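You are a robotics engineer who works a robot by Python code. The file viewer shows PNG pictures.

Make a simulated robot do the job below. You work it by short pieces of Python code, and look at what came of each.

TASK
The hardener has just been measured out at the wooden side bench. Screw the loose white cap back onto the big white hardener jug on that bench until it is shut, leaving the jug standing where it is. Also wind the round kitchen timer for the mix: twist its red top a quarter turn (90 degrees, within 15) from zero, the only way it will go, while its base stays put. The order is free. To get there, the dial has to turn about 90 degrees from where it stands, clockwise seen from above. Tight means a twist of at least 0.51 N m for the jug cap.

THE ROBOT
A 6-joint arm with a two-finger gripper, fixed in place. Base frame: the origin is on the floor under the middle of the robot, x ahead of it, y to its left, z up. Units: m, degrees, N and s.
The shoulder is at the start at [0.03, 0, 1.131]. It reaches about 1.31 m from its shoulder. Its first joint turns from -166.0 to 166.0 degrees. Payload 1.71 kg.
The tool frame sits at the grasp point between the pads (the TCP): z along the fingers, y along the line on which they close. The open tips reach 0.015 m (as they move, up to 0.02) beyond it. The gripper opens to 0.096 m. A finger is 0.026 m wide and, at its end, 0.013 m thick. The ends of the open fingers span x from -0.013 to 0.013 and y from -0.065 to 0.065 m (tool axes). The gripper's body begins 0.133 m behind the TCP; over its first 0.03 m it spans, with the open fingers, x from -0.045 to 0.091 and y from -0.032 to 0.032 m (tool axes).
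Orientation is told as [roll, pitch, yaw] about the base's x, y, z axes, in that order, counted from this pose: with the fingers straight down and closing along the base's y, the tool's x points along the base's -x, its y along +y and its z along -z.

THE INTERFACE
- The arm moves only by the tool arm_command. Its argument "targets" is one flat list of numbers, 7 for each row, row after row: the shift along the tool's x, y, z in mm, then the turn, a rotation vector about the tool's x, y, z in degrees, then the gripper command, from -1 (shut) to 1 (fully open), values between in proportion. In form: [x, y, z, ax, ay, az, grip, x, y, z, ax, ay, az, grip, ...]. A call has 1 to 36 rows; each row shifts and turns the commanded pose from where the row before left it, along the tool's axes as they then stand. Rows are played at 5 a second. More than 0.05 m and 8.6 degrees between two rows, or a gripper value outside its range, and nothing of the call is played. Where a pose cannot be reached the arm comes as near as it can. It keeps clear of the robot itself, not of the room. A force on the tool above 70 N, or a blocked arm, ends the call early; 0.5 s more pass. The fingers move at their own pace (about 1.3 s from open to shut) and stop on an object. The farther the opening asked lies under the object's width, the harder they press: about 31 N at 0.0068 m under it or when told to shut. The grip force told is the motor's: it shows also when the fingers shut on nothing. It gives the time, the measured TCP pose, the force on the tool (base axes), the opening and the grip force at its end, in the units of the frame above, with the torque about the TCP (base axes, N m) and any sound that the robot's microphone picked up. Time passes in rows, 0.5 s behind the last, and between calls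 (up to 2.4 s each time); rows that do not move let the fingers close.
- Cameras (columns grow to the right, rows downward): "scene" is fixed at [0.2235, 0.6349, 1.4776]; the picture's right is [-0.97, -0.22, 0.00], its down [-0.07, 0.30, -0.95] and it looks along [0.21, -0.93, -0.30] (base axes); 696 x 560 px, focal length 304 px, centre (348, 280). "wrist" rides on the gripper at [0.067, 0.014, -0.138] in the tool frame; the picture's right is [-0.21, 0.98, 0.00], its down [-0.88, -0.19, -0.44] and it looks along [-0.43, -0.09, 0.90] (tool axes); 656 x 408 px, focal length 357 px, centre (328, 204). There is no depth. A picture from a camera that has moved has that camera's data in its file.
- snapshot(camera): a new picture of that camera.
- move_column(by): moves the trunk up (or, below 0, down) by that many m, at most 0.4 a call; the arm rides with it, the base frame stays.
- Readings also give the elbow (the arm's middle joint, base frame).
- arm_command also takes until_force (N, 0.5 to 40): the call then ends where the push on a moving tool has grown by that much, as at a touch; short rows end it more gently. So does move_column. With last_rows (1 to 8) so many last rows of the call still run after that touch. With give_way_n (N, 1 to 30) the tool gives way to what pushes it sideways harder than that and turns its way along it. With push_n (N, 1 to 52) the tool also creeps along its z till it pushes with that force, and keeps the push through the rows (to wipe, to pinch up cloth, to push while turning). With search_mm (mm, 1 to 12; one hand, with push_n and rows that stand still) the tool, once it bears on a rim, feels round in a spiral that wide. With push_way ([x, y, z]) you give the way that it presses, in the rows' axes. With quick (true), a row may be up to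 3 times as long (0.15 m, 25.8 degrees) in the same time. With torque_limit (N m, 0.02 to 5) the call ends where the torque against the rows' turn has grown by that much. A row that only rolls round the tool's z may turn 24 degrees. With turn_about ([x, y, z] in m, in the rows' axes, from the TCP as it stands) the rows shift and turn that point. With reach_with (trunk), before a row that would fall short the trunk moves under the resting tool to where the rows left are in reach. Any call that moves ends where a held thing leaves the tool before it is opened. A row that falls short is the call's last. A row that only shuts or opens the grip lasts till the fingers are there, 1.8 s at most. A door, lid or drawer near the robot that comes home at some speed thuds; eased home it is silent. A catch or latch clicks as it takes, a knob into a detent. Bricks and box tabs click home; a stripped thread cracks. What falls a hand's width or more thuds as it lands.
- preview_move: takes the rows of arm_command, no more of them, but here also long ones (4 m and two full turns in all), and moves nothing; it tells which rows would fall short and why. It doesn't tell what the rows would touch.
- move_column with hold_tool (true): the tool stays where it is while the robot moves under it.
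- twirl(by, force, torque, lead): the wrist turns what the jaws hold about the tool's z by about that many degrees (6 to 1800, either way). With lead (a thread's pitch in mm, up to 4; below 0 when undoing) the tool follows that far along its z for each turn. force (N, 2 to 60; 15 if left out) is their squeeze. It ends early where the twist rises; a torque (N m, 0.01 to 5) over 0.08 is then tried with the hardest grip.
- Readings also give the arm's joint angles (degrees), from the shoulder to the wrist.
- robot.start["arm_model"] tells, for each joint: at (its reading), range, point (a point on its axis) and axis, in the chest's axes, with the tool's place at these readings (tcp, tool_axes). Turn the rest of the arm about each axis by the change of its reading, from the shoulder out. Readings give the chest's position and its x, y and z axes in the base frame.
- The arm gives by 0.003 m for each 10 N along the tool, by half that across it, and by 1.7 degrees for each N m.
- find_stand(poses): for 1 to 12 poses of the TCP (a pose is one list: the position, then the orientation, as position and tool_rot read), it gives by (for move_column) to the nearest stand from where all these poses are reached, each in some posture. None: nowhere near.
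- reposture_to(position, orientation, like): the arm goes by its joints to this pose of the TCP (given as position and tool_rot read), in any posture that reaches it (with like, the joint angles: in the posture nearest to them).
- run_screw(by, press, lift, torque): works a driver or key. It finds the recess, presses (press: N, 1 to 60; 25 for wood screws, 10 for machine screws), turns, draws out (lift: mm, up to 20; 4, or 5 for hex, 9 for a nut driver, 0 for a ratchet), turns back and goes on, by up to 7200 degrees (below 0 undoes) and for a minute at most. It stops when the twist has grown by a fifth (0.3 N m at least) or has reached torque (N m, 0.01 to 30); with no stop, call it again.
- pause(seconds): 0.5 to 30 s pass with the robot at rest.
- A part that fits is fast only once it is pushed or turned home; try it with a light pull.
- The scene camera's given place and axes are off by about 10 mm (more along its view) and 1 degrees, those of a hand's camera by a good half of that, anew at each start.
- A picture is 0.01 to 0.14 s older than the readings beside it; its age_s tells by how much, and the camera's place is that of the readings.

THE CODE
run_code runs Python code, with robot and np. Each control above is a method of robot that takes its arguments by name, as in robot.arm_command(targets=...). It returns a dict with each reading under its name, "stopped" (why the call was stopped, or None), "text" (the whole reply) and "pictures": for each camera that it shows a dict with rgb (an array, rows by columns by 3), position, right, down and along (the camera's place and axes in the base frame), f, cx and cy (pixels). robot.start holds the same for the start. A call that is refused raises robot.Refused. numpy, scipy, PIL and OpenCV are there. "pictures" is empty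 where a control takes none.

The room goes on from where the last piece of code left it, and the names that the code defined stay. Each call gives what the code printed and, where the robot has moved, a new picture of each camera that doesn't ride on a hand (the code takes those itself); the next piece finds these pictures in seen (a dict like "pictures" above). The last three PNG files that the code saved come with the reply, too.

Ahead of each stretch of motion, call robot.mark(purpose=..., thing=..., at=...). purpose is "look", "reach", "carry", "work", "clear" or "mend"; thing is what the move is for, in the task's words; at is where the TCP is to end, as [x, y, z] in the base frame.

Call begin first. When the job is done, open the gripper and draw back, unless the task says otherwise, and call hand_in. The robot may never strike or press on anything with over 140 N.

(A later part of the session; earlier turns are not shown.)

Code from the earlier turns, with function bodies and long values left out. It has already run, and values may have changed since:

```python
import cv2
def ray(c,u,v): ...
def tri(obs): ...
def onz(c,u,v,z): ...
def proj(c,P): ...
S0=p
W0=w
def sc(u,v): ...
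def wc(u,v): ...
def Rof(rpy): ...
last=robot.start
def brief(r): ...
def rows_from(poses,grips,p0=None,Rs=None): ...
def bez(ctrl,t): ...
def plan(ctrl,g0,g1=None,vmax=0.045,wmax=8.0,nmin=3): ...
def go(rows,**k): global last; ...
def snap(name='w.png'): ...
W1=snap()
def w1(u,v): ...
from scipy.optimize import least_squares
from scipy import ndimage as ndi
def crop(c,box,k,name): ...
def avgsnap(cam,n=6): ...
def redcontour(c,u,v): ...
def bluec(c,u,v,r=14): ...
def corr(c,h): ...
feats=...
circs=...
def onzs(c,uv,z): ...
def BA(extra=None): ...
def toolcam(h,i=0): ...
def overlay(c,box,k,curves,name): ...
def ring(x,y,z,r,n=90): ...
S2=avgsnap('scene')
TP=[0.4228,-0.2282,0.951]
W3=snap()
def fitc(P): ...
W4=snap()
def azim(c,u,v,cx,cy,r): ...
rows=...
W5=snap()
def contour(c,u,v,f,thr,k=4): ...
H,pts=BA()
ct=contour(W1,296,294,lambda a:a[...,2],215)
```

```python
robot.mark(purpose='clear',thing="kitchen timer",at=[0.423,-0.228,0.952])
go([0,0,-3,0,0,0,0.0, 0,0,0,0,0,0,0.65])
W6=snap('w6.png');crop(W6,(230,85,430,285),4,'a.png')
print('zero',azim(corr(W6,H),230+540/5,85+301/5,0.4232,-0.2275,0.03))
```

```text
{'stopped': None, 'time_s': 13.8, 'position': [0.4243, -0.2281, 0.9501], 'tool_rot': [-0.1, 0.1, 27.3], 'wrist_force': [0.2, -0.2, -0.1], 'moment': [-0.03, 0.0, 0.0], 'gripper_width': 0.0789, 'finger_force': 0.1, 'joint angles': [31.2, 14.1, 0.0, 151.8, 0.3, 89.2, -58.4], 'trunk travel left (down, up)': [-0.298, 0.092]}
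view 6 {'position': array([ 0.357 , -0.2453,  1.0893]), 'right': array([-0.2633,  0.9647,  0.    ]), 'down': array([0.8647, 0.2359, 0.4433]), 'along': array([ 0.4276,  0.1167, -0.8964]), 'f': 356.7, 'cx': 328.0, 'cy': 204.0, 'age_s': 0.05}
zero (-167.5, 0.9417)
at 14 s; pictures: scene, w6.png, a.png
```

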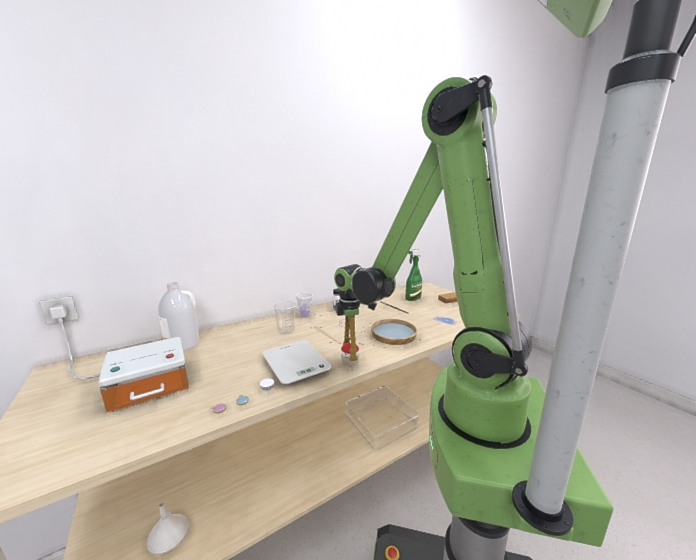

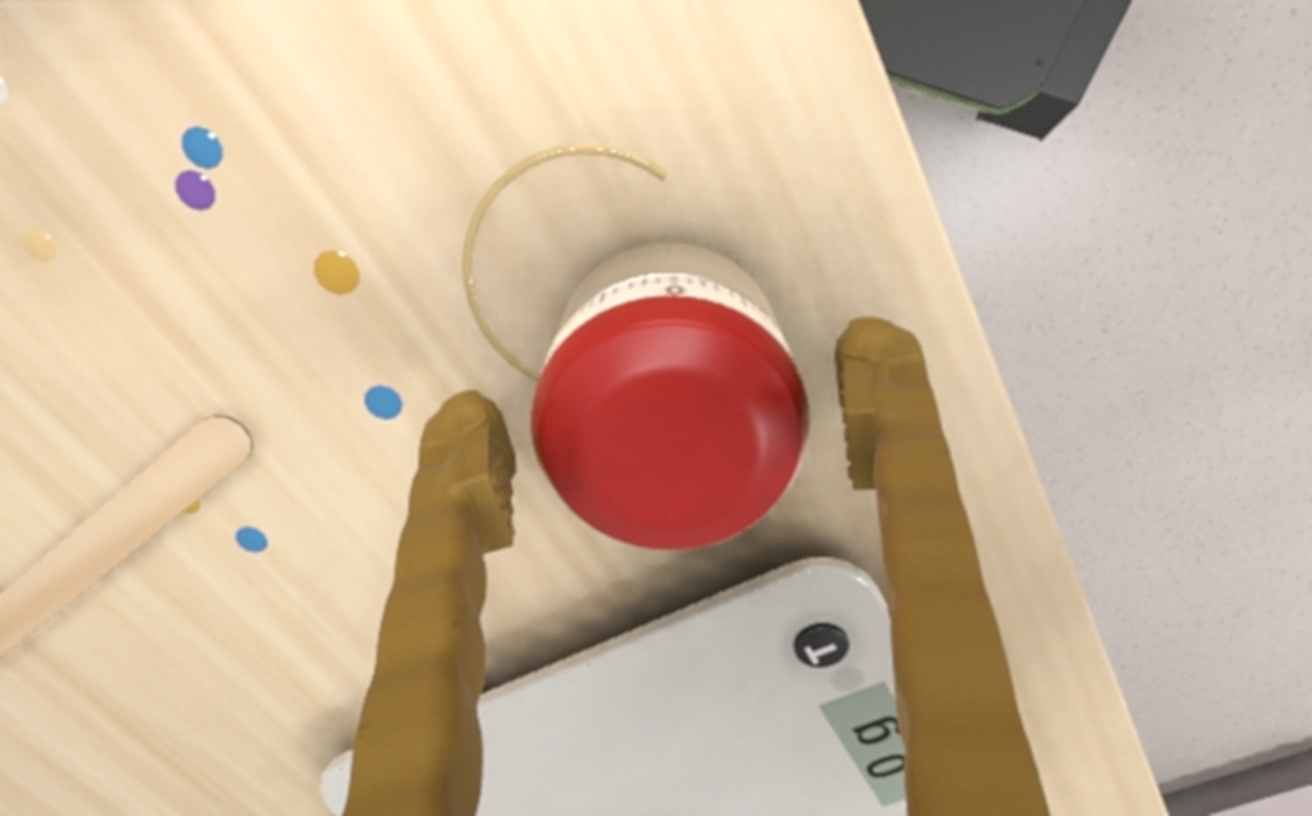

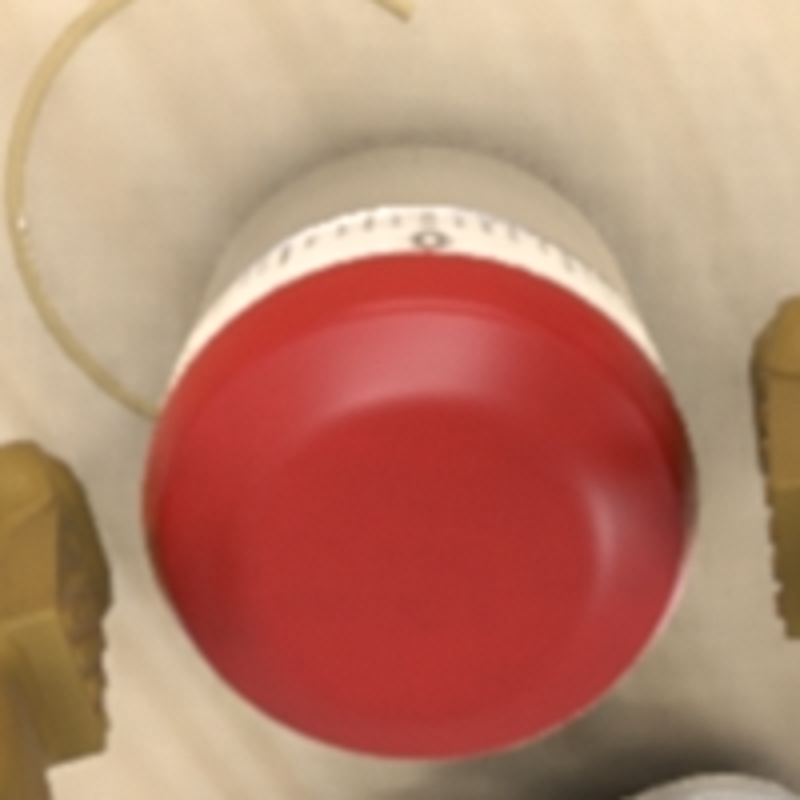

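```python
ctrl=[[0.424,-0.228,1.02,0,0,27.3],[0.424,-0.228,1.04,0,0,29],[0.62,-0.055,1.04,0,0,45],[0.633,-0.044,0.965,0,0,48]]
rows=plan(ctrl,0.65,0.4,vmax=0.04)
for i in range(3): rows[7*i+6]=0.65
print(np.array(rows).reshape(-1,7).round(1))
pv=robot.preview_move(targets=rows+[0,0,48,0,0,0,0.4])['text'];print(pv)
if pv.startswith('every'):
    robot.mark(purpose='reach',thing='white cap',at=[0.633,-0.044,0.965])
    go(rows);W7=snap()
```

```text
[[  0.    0.   -6.6  -0.   -0.   -0.    0.6]
 [ -0.2   0.1 -10.   -0.   -0.   -0.    0.6]
 [ -1.2   0.3 -12.   -0.   -0.   -0.2   0.6]
 [ -3.6   0.9 -12.6  -0.   -0.   -0.4   0.6]
 [ -8.1   2.  -11.9  -0.   -0.   -0.7   0.6]
 [-14.7   3.4 -10.1  -0.   -0.   -1.2   0.6]
 [-22.6   4.7  -7.4  -0.   -0.   -1.7   0.5]
 [-30.5   5.4  -4.1  -0.   -0.   -2.2   0.5]
 [-36.7   5.   -0.5  -0.   -0.   -2.6   0.5]
 [-39.5   3.6   3.2  -0.   -0.   -2.7   0.5]
 [-38.    1.6   6.7  -0.   -0.   -2.6   0.5]
 [-32.4  -0.1   9.6  -0.   -0.   -2.3   0.5]
 [-24.   -1.1  11.5  -0.   -0.   -1.8   0.4]
 [-14.9  -1.2  11.8  -0.   -0.   -1.2   0.4]
 [ -7.2  -0.7  10.3  -0.   -0.   -0.7   0.4]
 [ -2.4  -0.3   7.   -0.   -0.   -0.3   0.4]]
every row is in reach
{'stopped': None, 'time_s': 17.4, 'position': [0.6327, -0.0448, 0.9655], 'tool_rot': [-0.1, 0.0, 47.9], 'wrist_force': [0.2, -0.1, 0.0], 'moment': [0.0, 0.04, -0.01], 'gripper_width': 0.0668, 'finger_force': 0.0, 'joint angles': [4.3, 23.5, 0.0, 141.6, 0.0, 89.1, -52.2], 'trunk travel left (down, up)': [-0.298, 0.092]}
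view 7 {'position': array([ 0.5769, -0.0838,  1.1037]), 'right': array([-0.5872,  0.8093,  0.0013]), 'down': array([0.726 , 0.5261, 0.4428]), 'along': array([ 0.3578,  0.2611, -0.8966]), 'f': 356.7, 'cx': 328.0, 'cy': 204.0, 'age_s': 0.029}
at 17 s; pictures: scene, w.png
```

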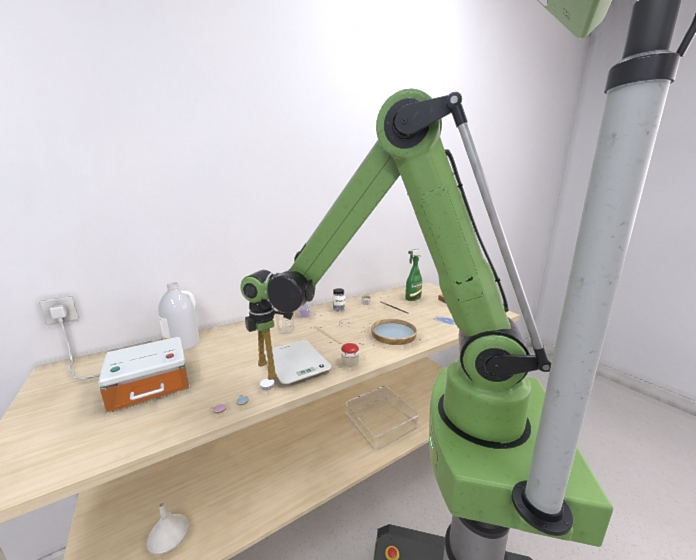

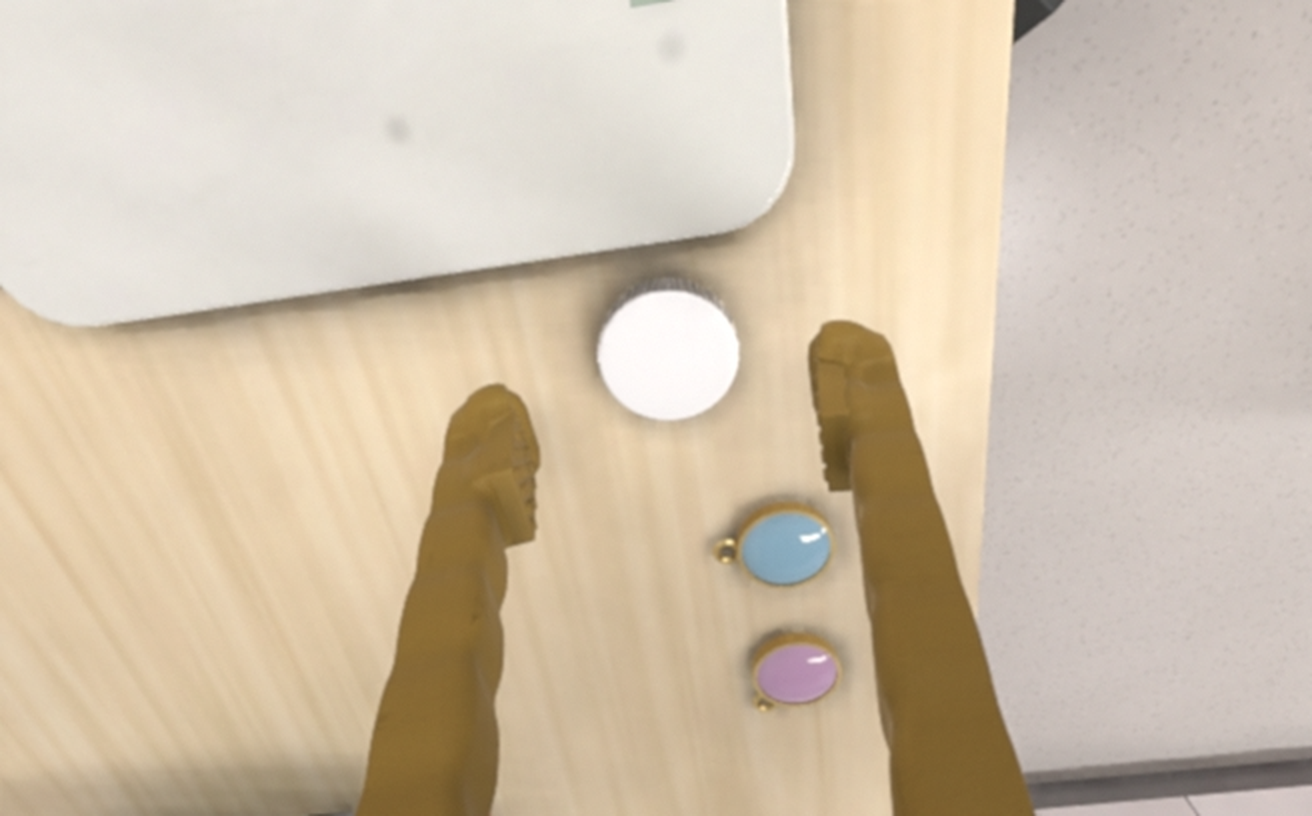

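```python
feats['spot']+=[(7,199,65)]
feats['blue']+=[(7,392.7,274)];feats['pink']+=[(7,398.7,336.2)]
feats['spot2']=[(0,191,200.3),(1,298,245.5),(7,335.5,24)]
ct7=contour(W7,334,177,lambda a:a[...,2],215)
circs['cap']=([(1,contour(W1,296,294,lambda a:a[...,2],205)),(7,ct7)],[0.633,-0.044,0.915,0.02])
H,pts=BA();print(toolcam(H,2)['position'])
cx_,cy_,cz_,cr_=pts['cap']
overlay(corr(W7,H),(285,125,385,225),10,[(ring(cx_,cy_,z,cr_+0.0005),col) for z,col in ((0.8985,(0,0,255)),(cz_,(255,0,0)))],'a.png')
# scene camera
crop(S2,(195,290,375,420),8,'b.png')
```

```text
h [-0.0028 -0.0051 -0.003   0.0045 -0.0025 -0.0116] sd [0.0003 0.0026 0.0052 0.001  0.0008 0.0012] rms 0.7322412790257027
dot1 [ 0.4635 -0.3039  0.8978] [0.0004 0.0004 0.0059]
dot2 [ 0.5261 -0.3401  0.8978] [0.0007 0.0005 0.0059]
btn [ 0.5007 -0.1536  0.9172] [0.0005 0.0004 0.0059]
spot [ 0.6254 -0.1327  0.9151] [0.0003 0.0003 0.0059]
blue [0.6711 0.0372 0.9009] [0.0007 0.0007 0.006 ]
pink [0.7129 0.0795 0.9014] [0.0008 0.0008 0.006 ]
ringend [ 0.3787 -0.241   0.8977] [0.0003 0.0003 0.0059]
estop [ 0.24   -0.0934  0.2357] [0.0023 0.0017 0.0098]
spot2 [ 0.5704 -0.0891  0.915 ] [0.0004 0.0004 0.0059]
timer [ 0.4231 -0.2269  0.9504  0.0303] [0.0003 0.0004 0.0059 0.0002]
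cap [ 0.6352 -0.0409  0.9105  0.0201] [0.0008 0.0007 0.0061 0.0003]
[ 0.0733  0.0133 -0.1383]
at 17 s; pictures: a.png, b.png
```

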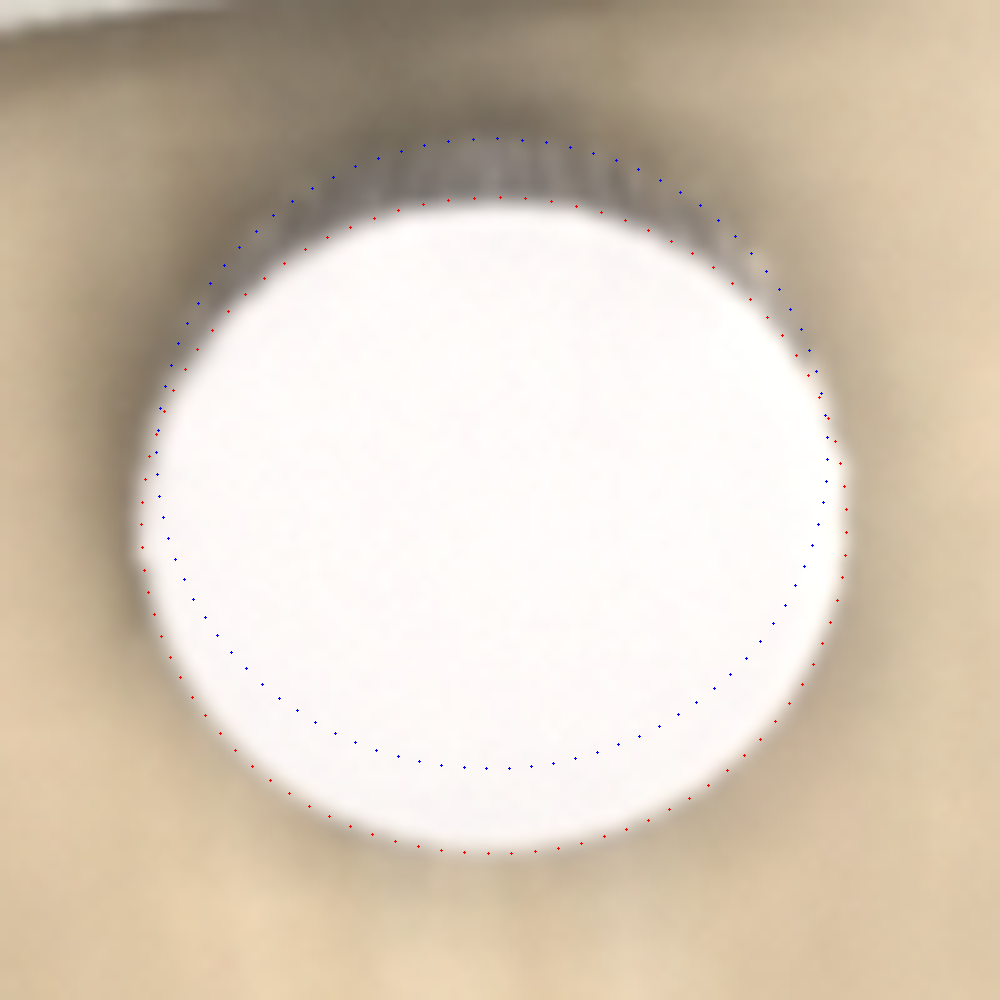

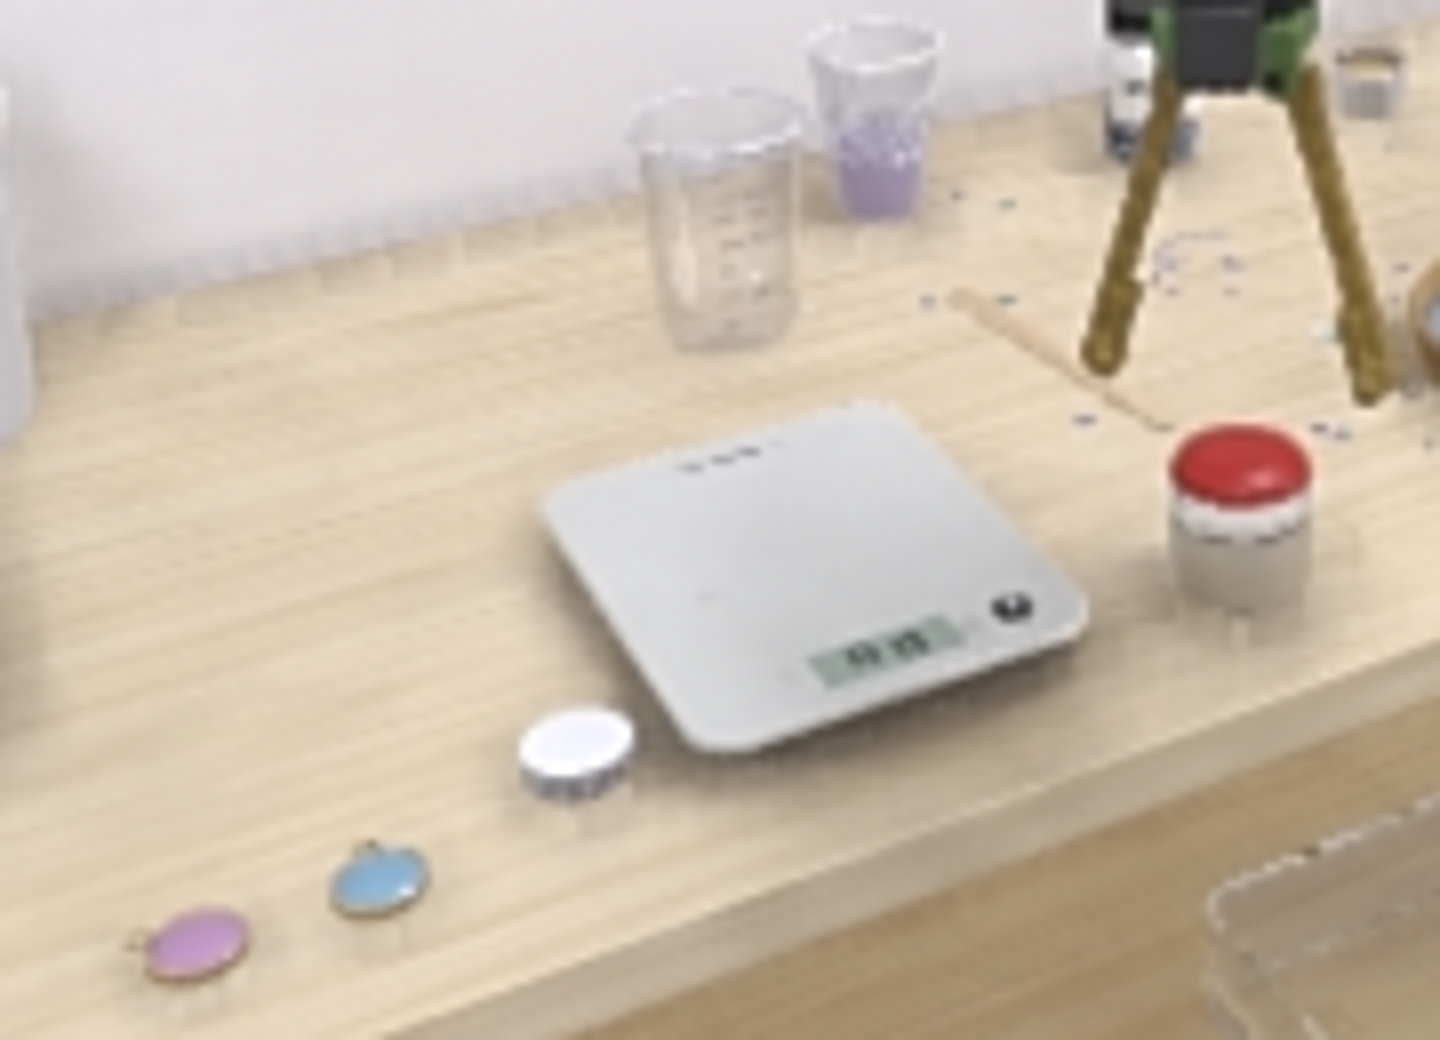

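```python
def s8(u,v):return (195+u/8,290+v/8)
spts=[(pts['pink'],s8(197,942)),(pts['blue'],s8(380,877)),(pts['cap'][:3],s8(577,742)),(pts['btn'],s8(1012,607)),(pts['spot'],s8(709,597)),(pts['dot2'],s8(1085,420)),(pts['timer'][:3],s8(1241,467)),
 (np.array([0.4229+0.057,-0.218,1.01-0.012]),s8(1104,362)),(np.array([0.4229-0.057,-0.218,1.01-0.012]),s8(1371,391)),
 (np.array([0.447,0.164+0.057,1.2918-0.012]),(130+740/5,250+279/5)),(np.array([0.447,0.164-0.057,1.2918-0.012]),(130+861/5,250+181/5))]
rb=tri([(corr(W0,H),300.5,378.5),sc(198,526)])[0]
def rs(x):
    c=corr(S0,x[:6]);r=[x[:3]/0.01,x[3:6]/0.02]
    for i,(P,uv) in enumerate(spts): r.append((proj(c,P+([0,0,x[6]] if i<7 else 0))-uv)/(0.4 if i<7 else 0.7))
    r+=[[x[6]/0.005],(proj(c,x[7:10]+[0,0,x[6]])-sc(198,526)[1:])/0.4,(proj(corr(W0,H),x[7:10])-[300.7,378.5])/0.5]
    return np.concatenate(r)
s=least_squares(rs,np.r_[np.zeros(7),rb],x_scale=0.01);HS=s.x[:6];print(s.x,s.fun.round(1),np.sqrt(np.diag(np.linalg.inv(s.jac.T@s.jac))))
SC=corr(S2,HS)
e1=onzs(corr(W1,H),np.array([[60,765],[85,754],[115,751],[145,758],[175,776],[192,803]])/2,0.902)[0];print(e1,fitc(e1))
e2=onzs(SC,np.array([[525,965],[580,947],[640,920],[690,885],[712,845]])/12+[140,270],0.902)[0];print(e2,fitc(np.r_[e1,e2]))
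print(onz(corr(W0,H),232,385,0.902),onz(corr(W0,H),250,396,0.902))
for z in (1.12,1.14,1.16,1.18): print(onz(SC,172.4,283.9,z))
for uv in [(199,330),(406,286),(37,363)]: print(uv,onz(SC,*uv,0.899))
```

```text
[-0.0014  0.0073 -0.0231  0.0045 -0.0086 -0.0083  0.0001  0.9115  0.0171
  0.9953] [-0.1  0.7 -2.3  0.2 -0.4 -0.4 -0.1 -0.2 -0.8  1.1 -0.1 -1.2  0.3 -0.2
 -0.8 -0.1  0.2 -0.1  0.1  0.1  0.2 -0.4  0.5  0.2 -0.4  0.7  0.8 -0.8
  0.   0.5  0.5  0.1  0.5] [0.002  0.0027 0.0024 0.0037 0.0023 0.0034 0.002  0.0031 0.0015 0.0025]
[[ 1.0604 -0.2495  0.902 ]
 [ 1.0344 -0.2391  0.902 ]
 [ 1.0153 -0.2225  0.902 ]
 [ 1.0075 -0.2012  0.902 ]
 [ 1.0122 -0.1742  0.902 ]
 [ 1.0348 -0.1494  0.902 ]] [ 1.0612 -0.1952  0.0532]
[[ 1.0228 -0.1477  0.902 ]
 [ 1.0144 -0.1607  0.902 ]
 [ 1.0082 -0.1789  0.902 ]
 [ 1.0082 -0.2012  0.902 ]
 [ 1.0191 -0.2249  0.902 ]] [ 1.0627 -0.1922  0.0557]
[ 1.0187 -0.1705  0.902 ] [ 1.0613 -0.1422  0.902 ]
[ 1.1094 -0.2366  1.12  ]
[ 1.0597 -0.1865  1.14  ]
[ 1.0099 -0.1364  1.16  ]
[ 0.9601 -0.0864  1.18  ]
(199, 330) [ 1.0852 -0.305   0.899 ]
(406, 286) [ 0.2844 -1.1043  0.899 ]
(37, 363) [1.444  0.0368 0.899 ]
at 17 s; pictures: none, as the robot has not moved
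```

```python
def pv(poses,g=0.4): return robot.preview_move(targets=rows_from(poses,[g]*len(poses)))['text']
print(last['text'])
for z in (1.15,1.15-0.09,1.18-0.09):
    print(z,pv([[0.75,-0.1,z,0,0,48],[1.063,-0.192,z,0,0,48]]))
for x in (0.96,0.98,1.0,1.02,1.04):
    print(x,pv([[0.75,-0.1,1.06,0,0,48],[x,-0.192,1.06,0,0,48]])[:130])
```

```text
time_s: 17.4
position: [0.6327, -0.0448, 0.9655]
tool_rot: [-0.1, 0.0, 47.9]
wrist_force: [0.2, -0.1, 0.0]
moment: [0.0, 0.04, -0.01]
gripper_width: 0.0668
finger_force: 0.0
joint angles: [4.3, 23.5, 0.0, 141.6, 0.0, 89.1, -52.2]
elbow: [0.2248, -0.0166, 1.591]
joints allow a turn about the tool's z of: [220.0, -120.0]
trunk travel left (down, up): [-0.298, 0.092]
chest position: [0.0183, -0.0001, 1.1302]
chest axes: [[0.9999, 0.0, -0.0159], [0.0, 1.0, 0.0], [0.0159, 0.0, 0.9999]]
1.15 would fall short: row 2 (row 2: the arm is stretched; short by 0.029 m and 0.0 degrees; no clear posture reaches the last pose from here; it does with the tool turned by [-20.0, -22.0, 0.0] degrees about the base axes; with reach_with the robot looks for a place from which the rows are in reach)
1.0599999999999998 would fall short: row 2 (row 2: the arm is stretched; short by 0.006 m and 0.0 degrees; the last pose is in reach with the trunk moved by 0.05 m; with reach_with the robot looks for a place from which the rows are in reach)
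1.0899999999999999 would fall short: row 2 (row 2: the arm is stretched; short by 0.012 m and 0.0 degrees; no clear posture reaches the last pose from here; it does with the tool turned by [-20.0, -22.0, 0.0] degrees about the base axes; with reach_with the robot looks for a place from which the rows are in reach)
0.96 every row is in reach
0.98 every row is in reach
1.0 every row is in reach
1.02 every row is in reach
1.04 every row is in reach
at 17 s; pictures: scene
```

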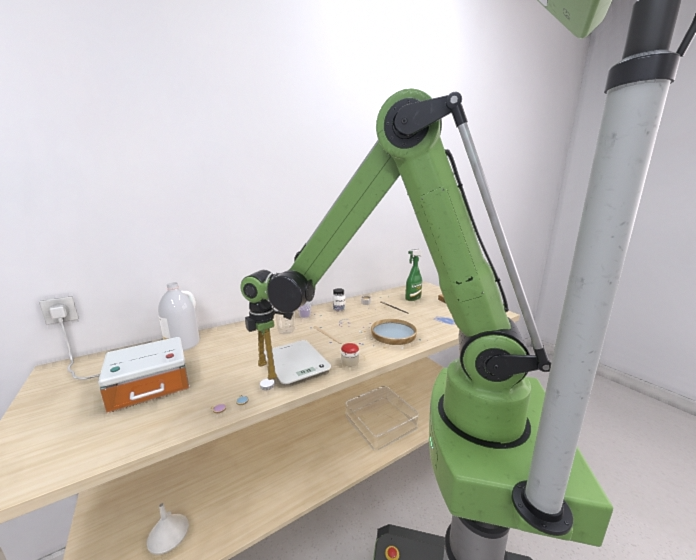

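```python
for th in (12,15,18):
  for ex in (0.0,0.01,0.02,0.03):
    J=np.array([1.063,-0.192])+ex*np.array([0.983,-0.183])
    poses=[[0.75,-0.1,1.09,0,-th,48],[*J,1.09,0,-th,50],[*J,1.06,0,-th,55]]+[[*J,1.058,0,-th,y] for y in (30,0,-30,-60,-70,-80)]
    print(th,ex,pv(poses)[:110])
```

```text
12 0.0 every row is in reach
12 0.01 every row is in reach
12 0.02 would fall short: row 2, 3, 9 (row 2: the arm is stretched; short by 0.006 m and 0.0 degrees; the last pose is
12 0.03 would fall short: row 2, 3, 4, 8, 9 (row 2: the arm is stretched; short by 0.017 m and 0.0 degrees; no clear p
15 0.0 every row is in reach
15 0.01 every row is in reach
15 0.02 would fall short: row 9 (row 9: the arm is stretched; short by 0.001 m and 3.0 degrees; the last pose is in re
15 0.03 would fall short: row 2, 3, 9 (row 2: the arm is stretched; short by 0.011 m and 0.0 degrees; no clear posture
18 0.0 every row is in reach
18 0.01 every row is in reach
18 0.02 every row is in reach
18 0.03 would fall short: row 2, 3, 9 (row 2: the arm is stretched; short by 0.004 m and 0.0 degrees; no clear posture
at 17 s; pictures: scene
```

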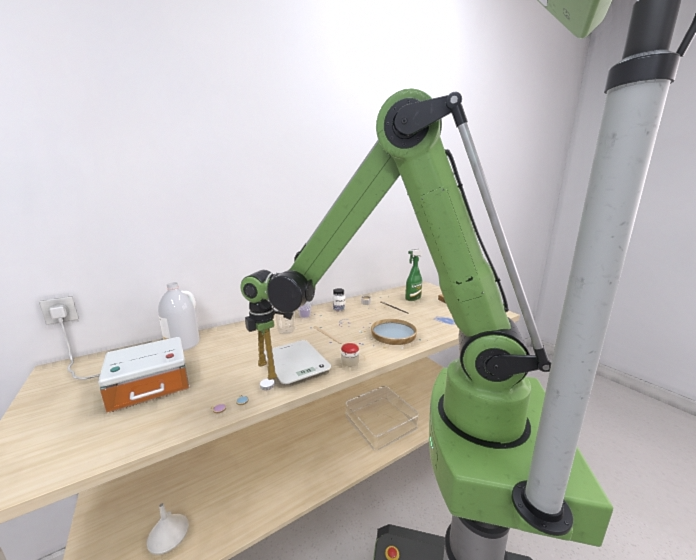

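```python
TH=15
CP=[0.6352,-0.0409,0.928]
rows=plan([[0.635,-0.0412,0.945,0,-12,47.5],CP+[0,-TH,47]],0.4,0.2,vmax=0.012,wmax=5)
robot.mark(purpose='reach',thing='white cap',at=[0.6352,-0.0409,0.92])
go(rows);W8=snap()
ct8=contour(W8,336,215,lambda a:a[...,2],195)
print(fitc(onzs(corr(W8,H),ct8,pts['cap'][2])[0]))
S8=avgsnap('scene');crop(S8,(240,340,305,405),14,'b.png');crop(W8,(230,140,450,290),6,'a.png')
```

```text
{'stopped': None, 'time_s': 18.9, 'position': [0.6349, -0.0399, 0.9287], 'tool_rot': [0.2, -15.0, 46.9], 'wrist_force': [0.1, -0.7, -0.1], 'moment': [-0.05, -0.04, -0.01], 'gripper_width': 0.0577, 'finger_force': 0.2, 'joint angles': [9.2, 26.0, 0.0, 150.0, 12.8, 80.9, -57.2], 'trunk travel left (down, up)': [-0.298, 0.092]}
view 8 {'position': array([ 0.5567, -0.1034,  1.0444]), 'right': array([-0.5785,  0.8139,  0.0542]), 'down': array([0.6351, 0.4078, 0.6559]), 'along': array([ 0.5118,  0.4139, -0.7529]), 'f': 356.7, 'cx': 328.0, 'cy': 204.0, 'age_s': 0.05}
[ 0.6376 -0.0407  0.0197]
at 19 s; pictures: scene, w.png, b.png, a.png
```

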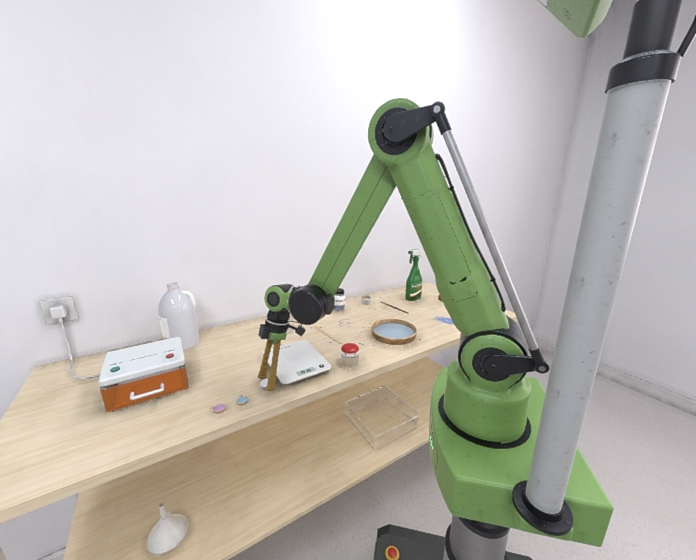

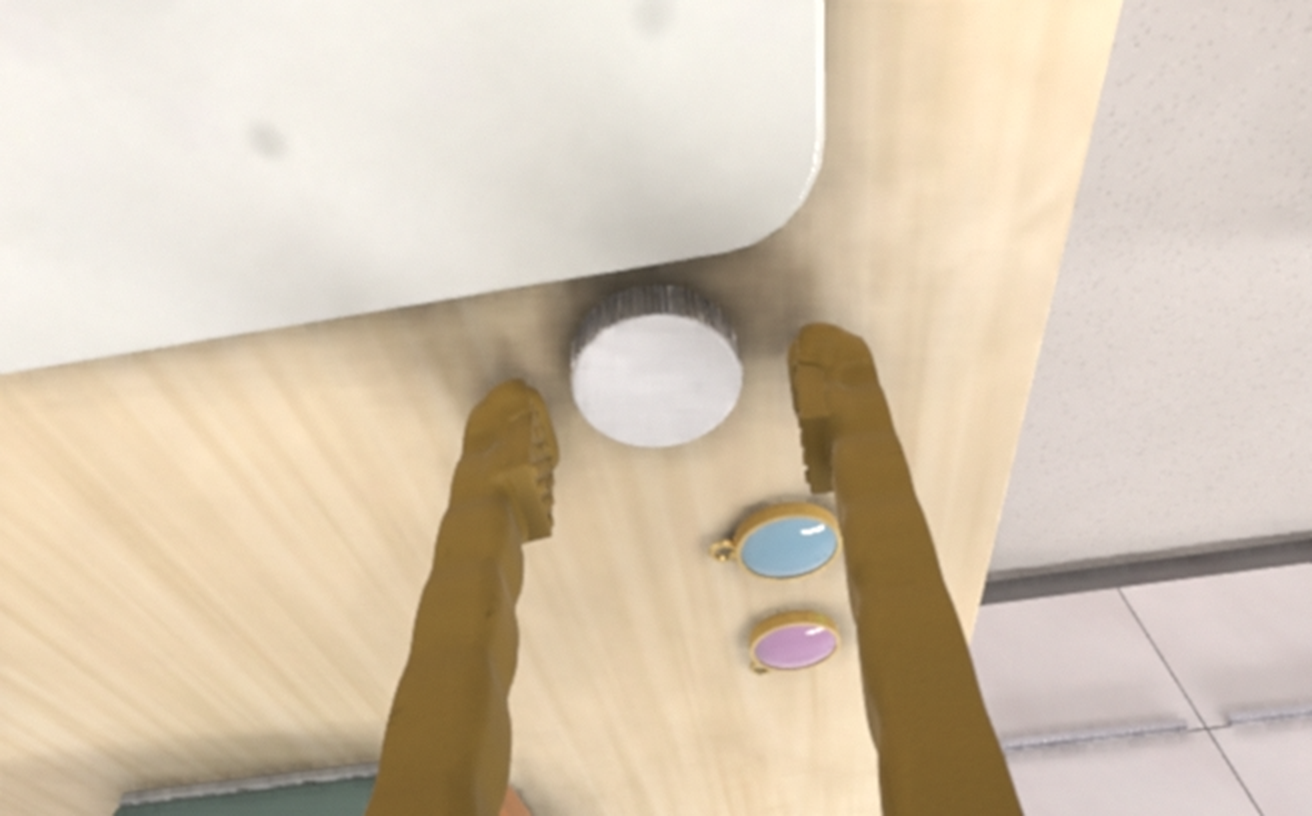

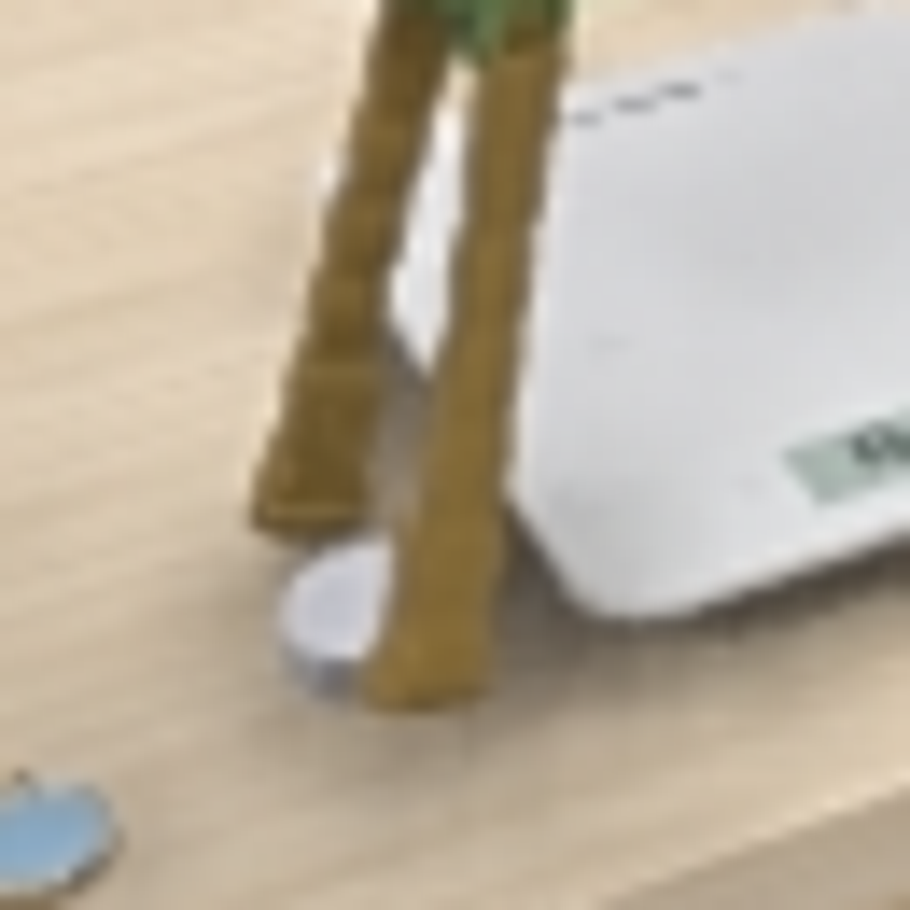

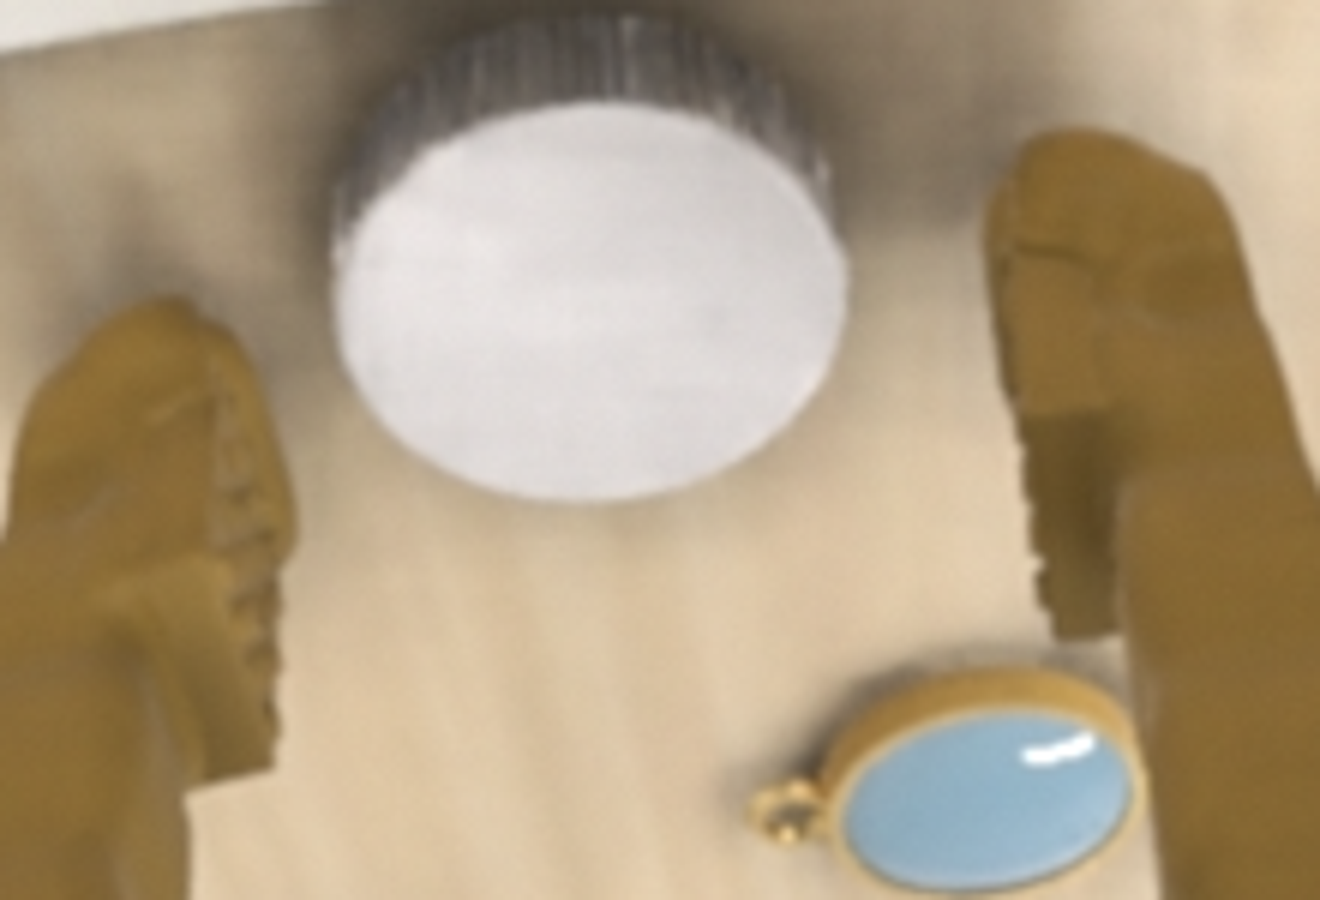

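```python
feats['spot']+=[(8,133.7,70)];feats['blue']+=[(8,394.5,273)];feats['pink']+=[(8,398,323)]
ct8=np.array([[600,100],[700,116],[790,170],[848,285],[810,390],[710,472],[580,501],[450,474],[365,400],[339,305],[372,205],[470,126]])/6+[230,140]
circs['cap'][0].append((8,ct8))
H,pts=BA();print(toolcam(H,2)['position'])
print(fitc(onzs(corr(W8,H),ct8,pts['cap'][2])[0]))
cx_,cy_,cz_,cr_=pts['cap']
print(azim(corr(W8,H),230+610/6,140+14/6,cx_,cy_,0.0205),azim(corr(W8,H),230+600/6,140+100/6,cx_,cy_,0.0200))
```

```text
h [-0.0025 -0.003  -0.0079  0.0029 -0.0038 -0.0096] sd [0.0003 0.0007 0.0009 0.0009 0.0008 0.0011] rms 0.8072744737841695
dot1 [ 0.4632 -0.304   0.9034] [0.0004 0.0003 0.0015]
dot2 [ 0.5256 -0.3403  0.9036] [0.0007 0.0005 0.0015]
btn [ 0.5007 -0.1538  0.9229] [0.0005 0.0004 0.0013]
spot [ 0.6255 -0.1333  0.921 ] [0.0003 0.0003 0.0011]
blue [0.6715 0.0364 0.907 ] [0.0007 0.0007 0.0012]
pink [0.7133 0.0784 0.9079] [0.0009 0.0009 0.0013]
ringend [ 0.3786 -0.2408  0.9032] [0.0003 0.0003 0.0016]
estop [ 0.2417 -0.0927  0.2449] [0.0022 0.0017 0.0077]
spot2 [ 0.5702 -0.089   0.9212] [0.0004 0.0004 0.0014]
timer [ 0.423  -0.227   0.9557  0.0304] [0.0003 0.0003 0.0014 0.0002]
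cap [ 0.6358 -0.0415  0.9157  0.0203] [0.0007 0.0006 0.0012 0.0002]
[ 0.0736  0.0137 -0.1437]
[ 0.636  -0.042   0.0204]
(-148.3, 0.9036) (-144.5, 0.915)
at 19 s; pictures: none, as the robot has not moved
```

```python
p0=np.array(last['position'])
poses=[]
for i in range(1,11):
    a=min(1,i/2)
    poses.append([p0[0]*(1-a)+0.636*a,p0[1]*(1-a)-0.0418*a,p0[2]-0.0009*i,0.2*(1-a),-TH,47])
go(rows_from(poses,[0.2]*len(poses)),until_force=2.5);print(last['text'])
```

```text
{'stopped': None, 'time_s': 21.1, 'position': [0.637, -0.0409, 0.9198], 'tool_rot': [0.2, -15.0, 46.9], 'wrist_force': [1.0, 0.3, -0.4], 'moment': [-0.01, 0.02, 0.0], 'gripper_width': 0.0577, 'finger_force': 0.0, 'joint angles': [9.4, 27.1, 0.0, 150.9, 12.8, 81.0, -57.4], 'trunk travel left (down, up)': [-0.298, 0.092]}
time_s: 21.1
position: [0.637, -0.0409, 0.9198]
tool_rot: [0.2, -15.0, 46.9]
wrist_force: [1.0, 0.3, -0.4]
moment: [-0.01, 0.02, 0.0]
gripper_width: 0.0577
finger_force: 0.0
joint angles: [9.4, 27.1, 0.0, 150.9, 12.8, 81.0, -57.4]
elbow: [0.2526, -0.0373, 1.5768]
joints allow a turn about the tool's z of: [230.0, -110.0]
trunk travel left (down, up): [-0.298, 0.092]
chest position: [0.0181, -0.0001, 1.1302]
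chest axes: [[0.9999, 0.0, -0.0158], [0.0, 1.0, 0.0], [0.0158, 0.0, 0.9999]]
at 21 s; pictures: scene
```

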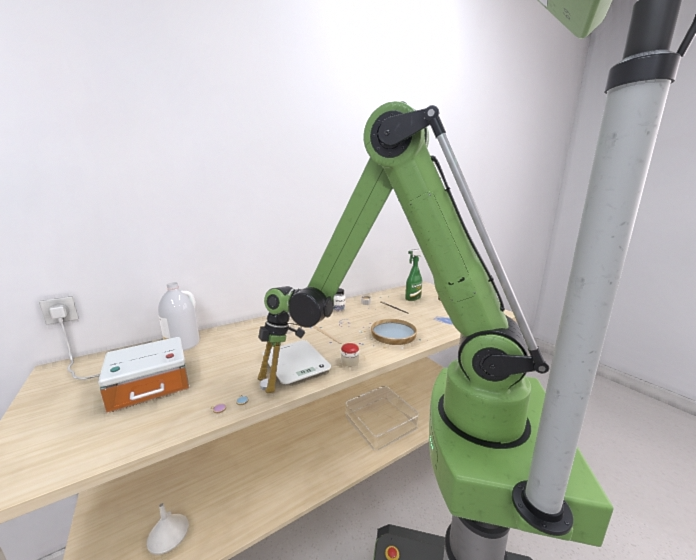

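```python
def wrow(d,g,turn=0):
    R=Rof(last['tool_rot']);return [float(x) for x in list(R.T@np.array(d,float))+list(R.T@np.array([0,0,-turn]))+[g]]
go(wrow([-0.3,-0.3,-0.8],0.2)*3+wrow([0,0,-0.8],0.2)*5,until_force=2.5);print(last['text'])
W9=snap();crop(W9,(230,140,450,290),6,'a.png')
```

```text
{'stopped': "stopped in row 3: the force on the tool changed by as much as was asked; the commanded pose now lies on the row's line, as far along as the tool got", 'time_s': 22.2, 'position': [0.6368, -0.0411, 0.9195], 'tool_rot': [0.1, -15.0, 46.9], 'wrist_force': [-0.3, 0.1, 1.7], 'moment': [0.0, -0.02, 0.06], 'gripper_width': 0.0577, 'finger_force': 0.0, 'joint angles': [9.4, 27.1, 0.0, 150.9, 12.7, 80.9, -57.4], 'trunk travel left (down, up)': [-0.298, 0.092]}
time_s: 22.2
position: [0.6368, -0.0411, 0.9195]
tool_rot: [0.1, -15.0, 46.9]
wrist_force: [-0.3, 0.1, 1.7]
moment: [0.0, -0.02, 0.06]
gripper_width: 0.0577
finger_force: 0.0
joint angles: [9.4, 27.1, 0.0, 150.9, 12.7, 80.9, -57.4]
elbow: [0.2592, -0.0388, 1.5761]
joints allow a turn about the tool's z of: [230.0, -110.0]
trunk travel left (down, up): [-0.298, 0.092]
chest position: [0.0181, -0.0, 1.1302]
chest axes: [[0.9999, 0.0, -0.0157], [0.0, 1.0, 0.0], [0.0157, 0.0, 0.9999]]
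stopped in row 3: the force on the tool changed by as much as was asked; the commanded pose now lies on the row's line, as far along as the tool got
view 9 {'position': array([ 0.5572, -0.1044,  1.0346]), 'right': array([-0.5793,  0.8133,  0.054 ]), 'down': array([0.6349, 0.4086, 0.6556]), 'along': array([ 0.5112,  0.4141, -0.7531]), 'f': 356.7, 'cx': 328.0, 'cy': 204.0, 'age_s': 0.051}
at 22 s; pictures: scene, w.png, a.png
```

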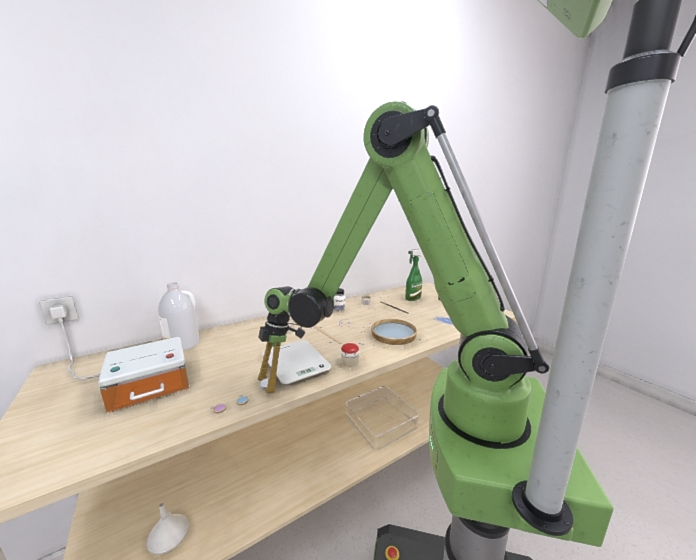

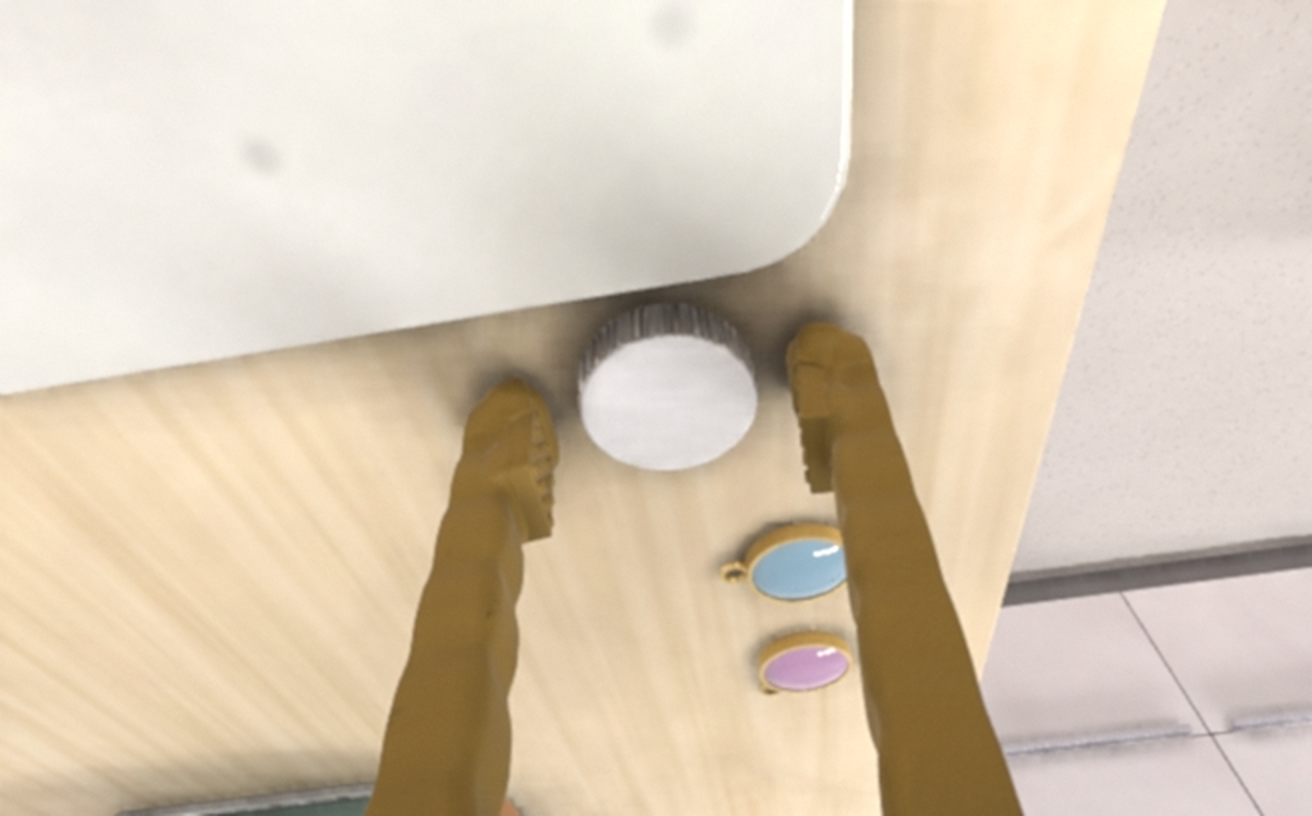

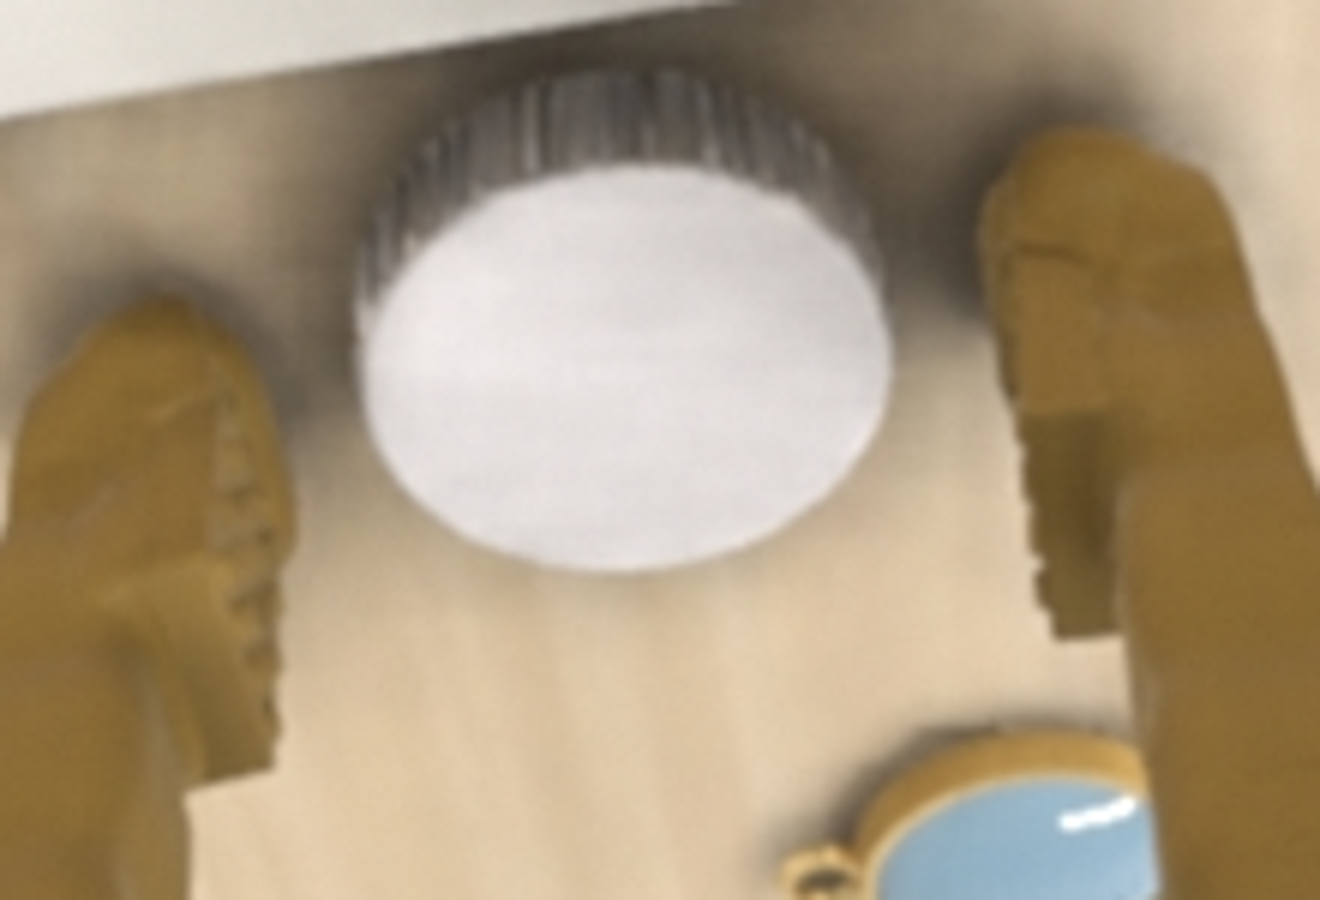

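```python
G=-0.5
go(wrow([0,0,2.0],0.2)+wrow([0,0,0],G))
W10=snap('w10.png');crop(W10,(230,140,450,290),6,'a.png')
grasp=dict(last)
if 0.036<last['gripper_width']<0.046:
    robot.mark(purpose='carry',thing='white cap',at=[0.637,-0.041,1.012])
    last=robot.move_column(by=0.091);brief(last);print(last['text'])
    W11=snap('w10.png');crop(W11,(230,140,450,290),6,'b.png')
```

```text
{'stopped': None, 'time_s': 23.3, 'position': [0.6361, -0.0419, 0.9201], 'tool_rot': [0.0, -15.2, 47.0], 'wrist_force': [-0.5, 0.3, -0.8], 'moment': [0.02, 0.05, 0.02], 'gripper_width': 0.041, 'finger_force': 28.9, 'joint angles': [9.4, 27.0, 0.0, 150.9, 12.9, 80.7, -57.5], 'trunk travel left (down, up)': [-0.298, 0.092]}
view 10 {'position': array([ 0.5576, -0.1058,  1.0355]), 'right': array([-0.5789,  0.8136,  0.0544]), 'down': array([0.633 , 0.4064, 0.6588]), 'along': array([ 0.514 ,  0.4158, -0.7503]), 'f': 356.7, 'cx': 328.0, 'cy': 204.0, 'age_s': 0.048}
{'stopped': None, 'time_s': 25.0, 'position': [0.6363, -0.0421, 1.0119], 'tool_rot': [0.0, -15.1, 47.0], 'wrist_force': [0.5, -0.1, 0.5], 'moment': [0.03, -0.03, 0.0], 'gripper_width': 0.041, 'finger_force': 31.2, 'joint angles': [9.5, 26.8, 0.0, 151.0, 12.8, 80.8, -57.6], 'trunk travel left (down, up)': [-0.389, 0.001]}
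time_s: 25.0
position: [0.6363, -0.0421, 1.0119]
tool_rot: [0.0, -15.1, 47.0]
wrist_force: [0.5, -0.1, 0.5]
moment: [0.03, -0.03, 0.0]
gripper_width: 0.041
finger_force: 31.2
joint angles: [9.5, 26.8, 0.0, 151.0, 12.8, 80.8, -57.6]
elbow: [0.2517, -0.037, 1.6663]
trunk travel left (down, up): [-0.389, 0.001]
chest position: [0.0197, 0.0012, 1.2202]
chest axes: [[0.9999, 0.0, -0.0156], [0.0, 1.0, 0.0], [0.0156, 0.0, 0.9999]]
view 11 {'position': array([ 0.5571, -0.1055,  1.1282]), 'right': array([-0.578 ,  0.8143,  0.0514]), 'down': array([0.6328, 0.4076, 0.6584]), 'along': array([ 0.5153,  0.4131, -0.751 ]), 'f': 356.7, 'cx': 328.0, 'cy': 204.0, 'age_s': 0.034}
at 25 s; pictures: scene, a.png, w10.png, b.png
```

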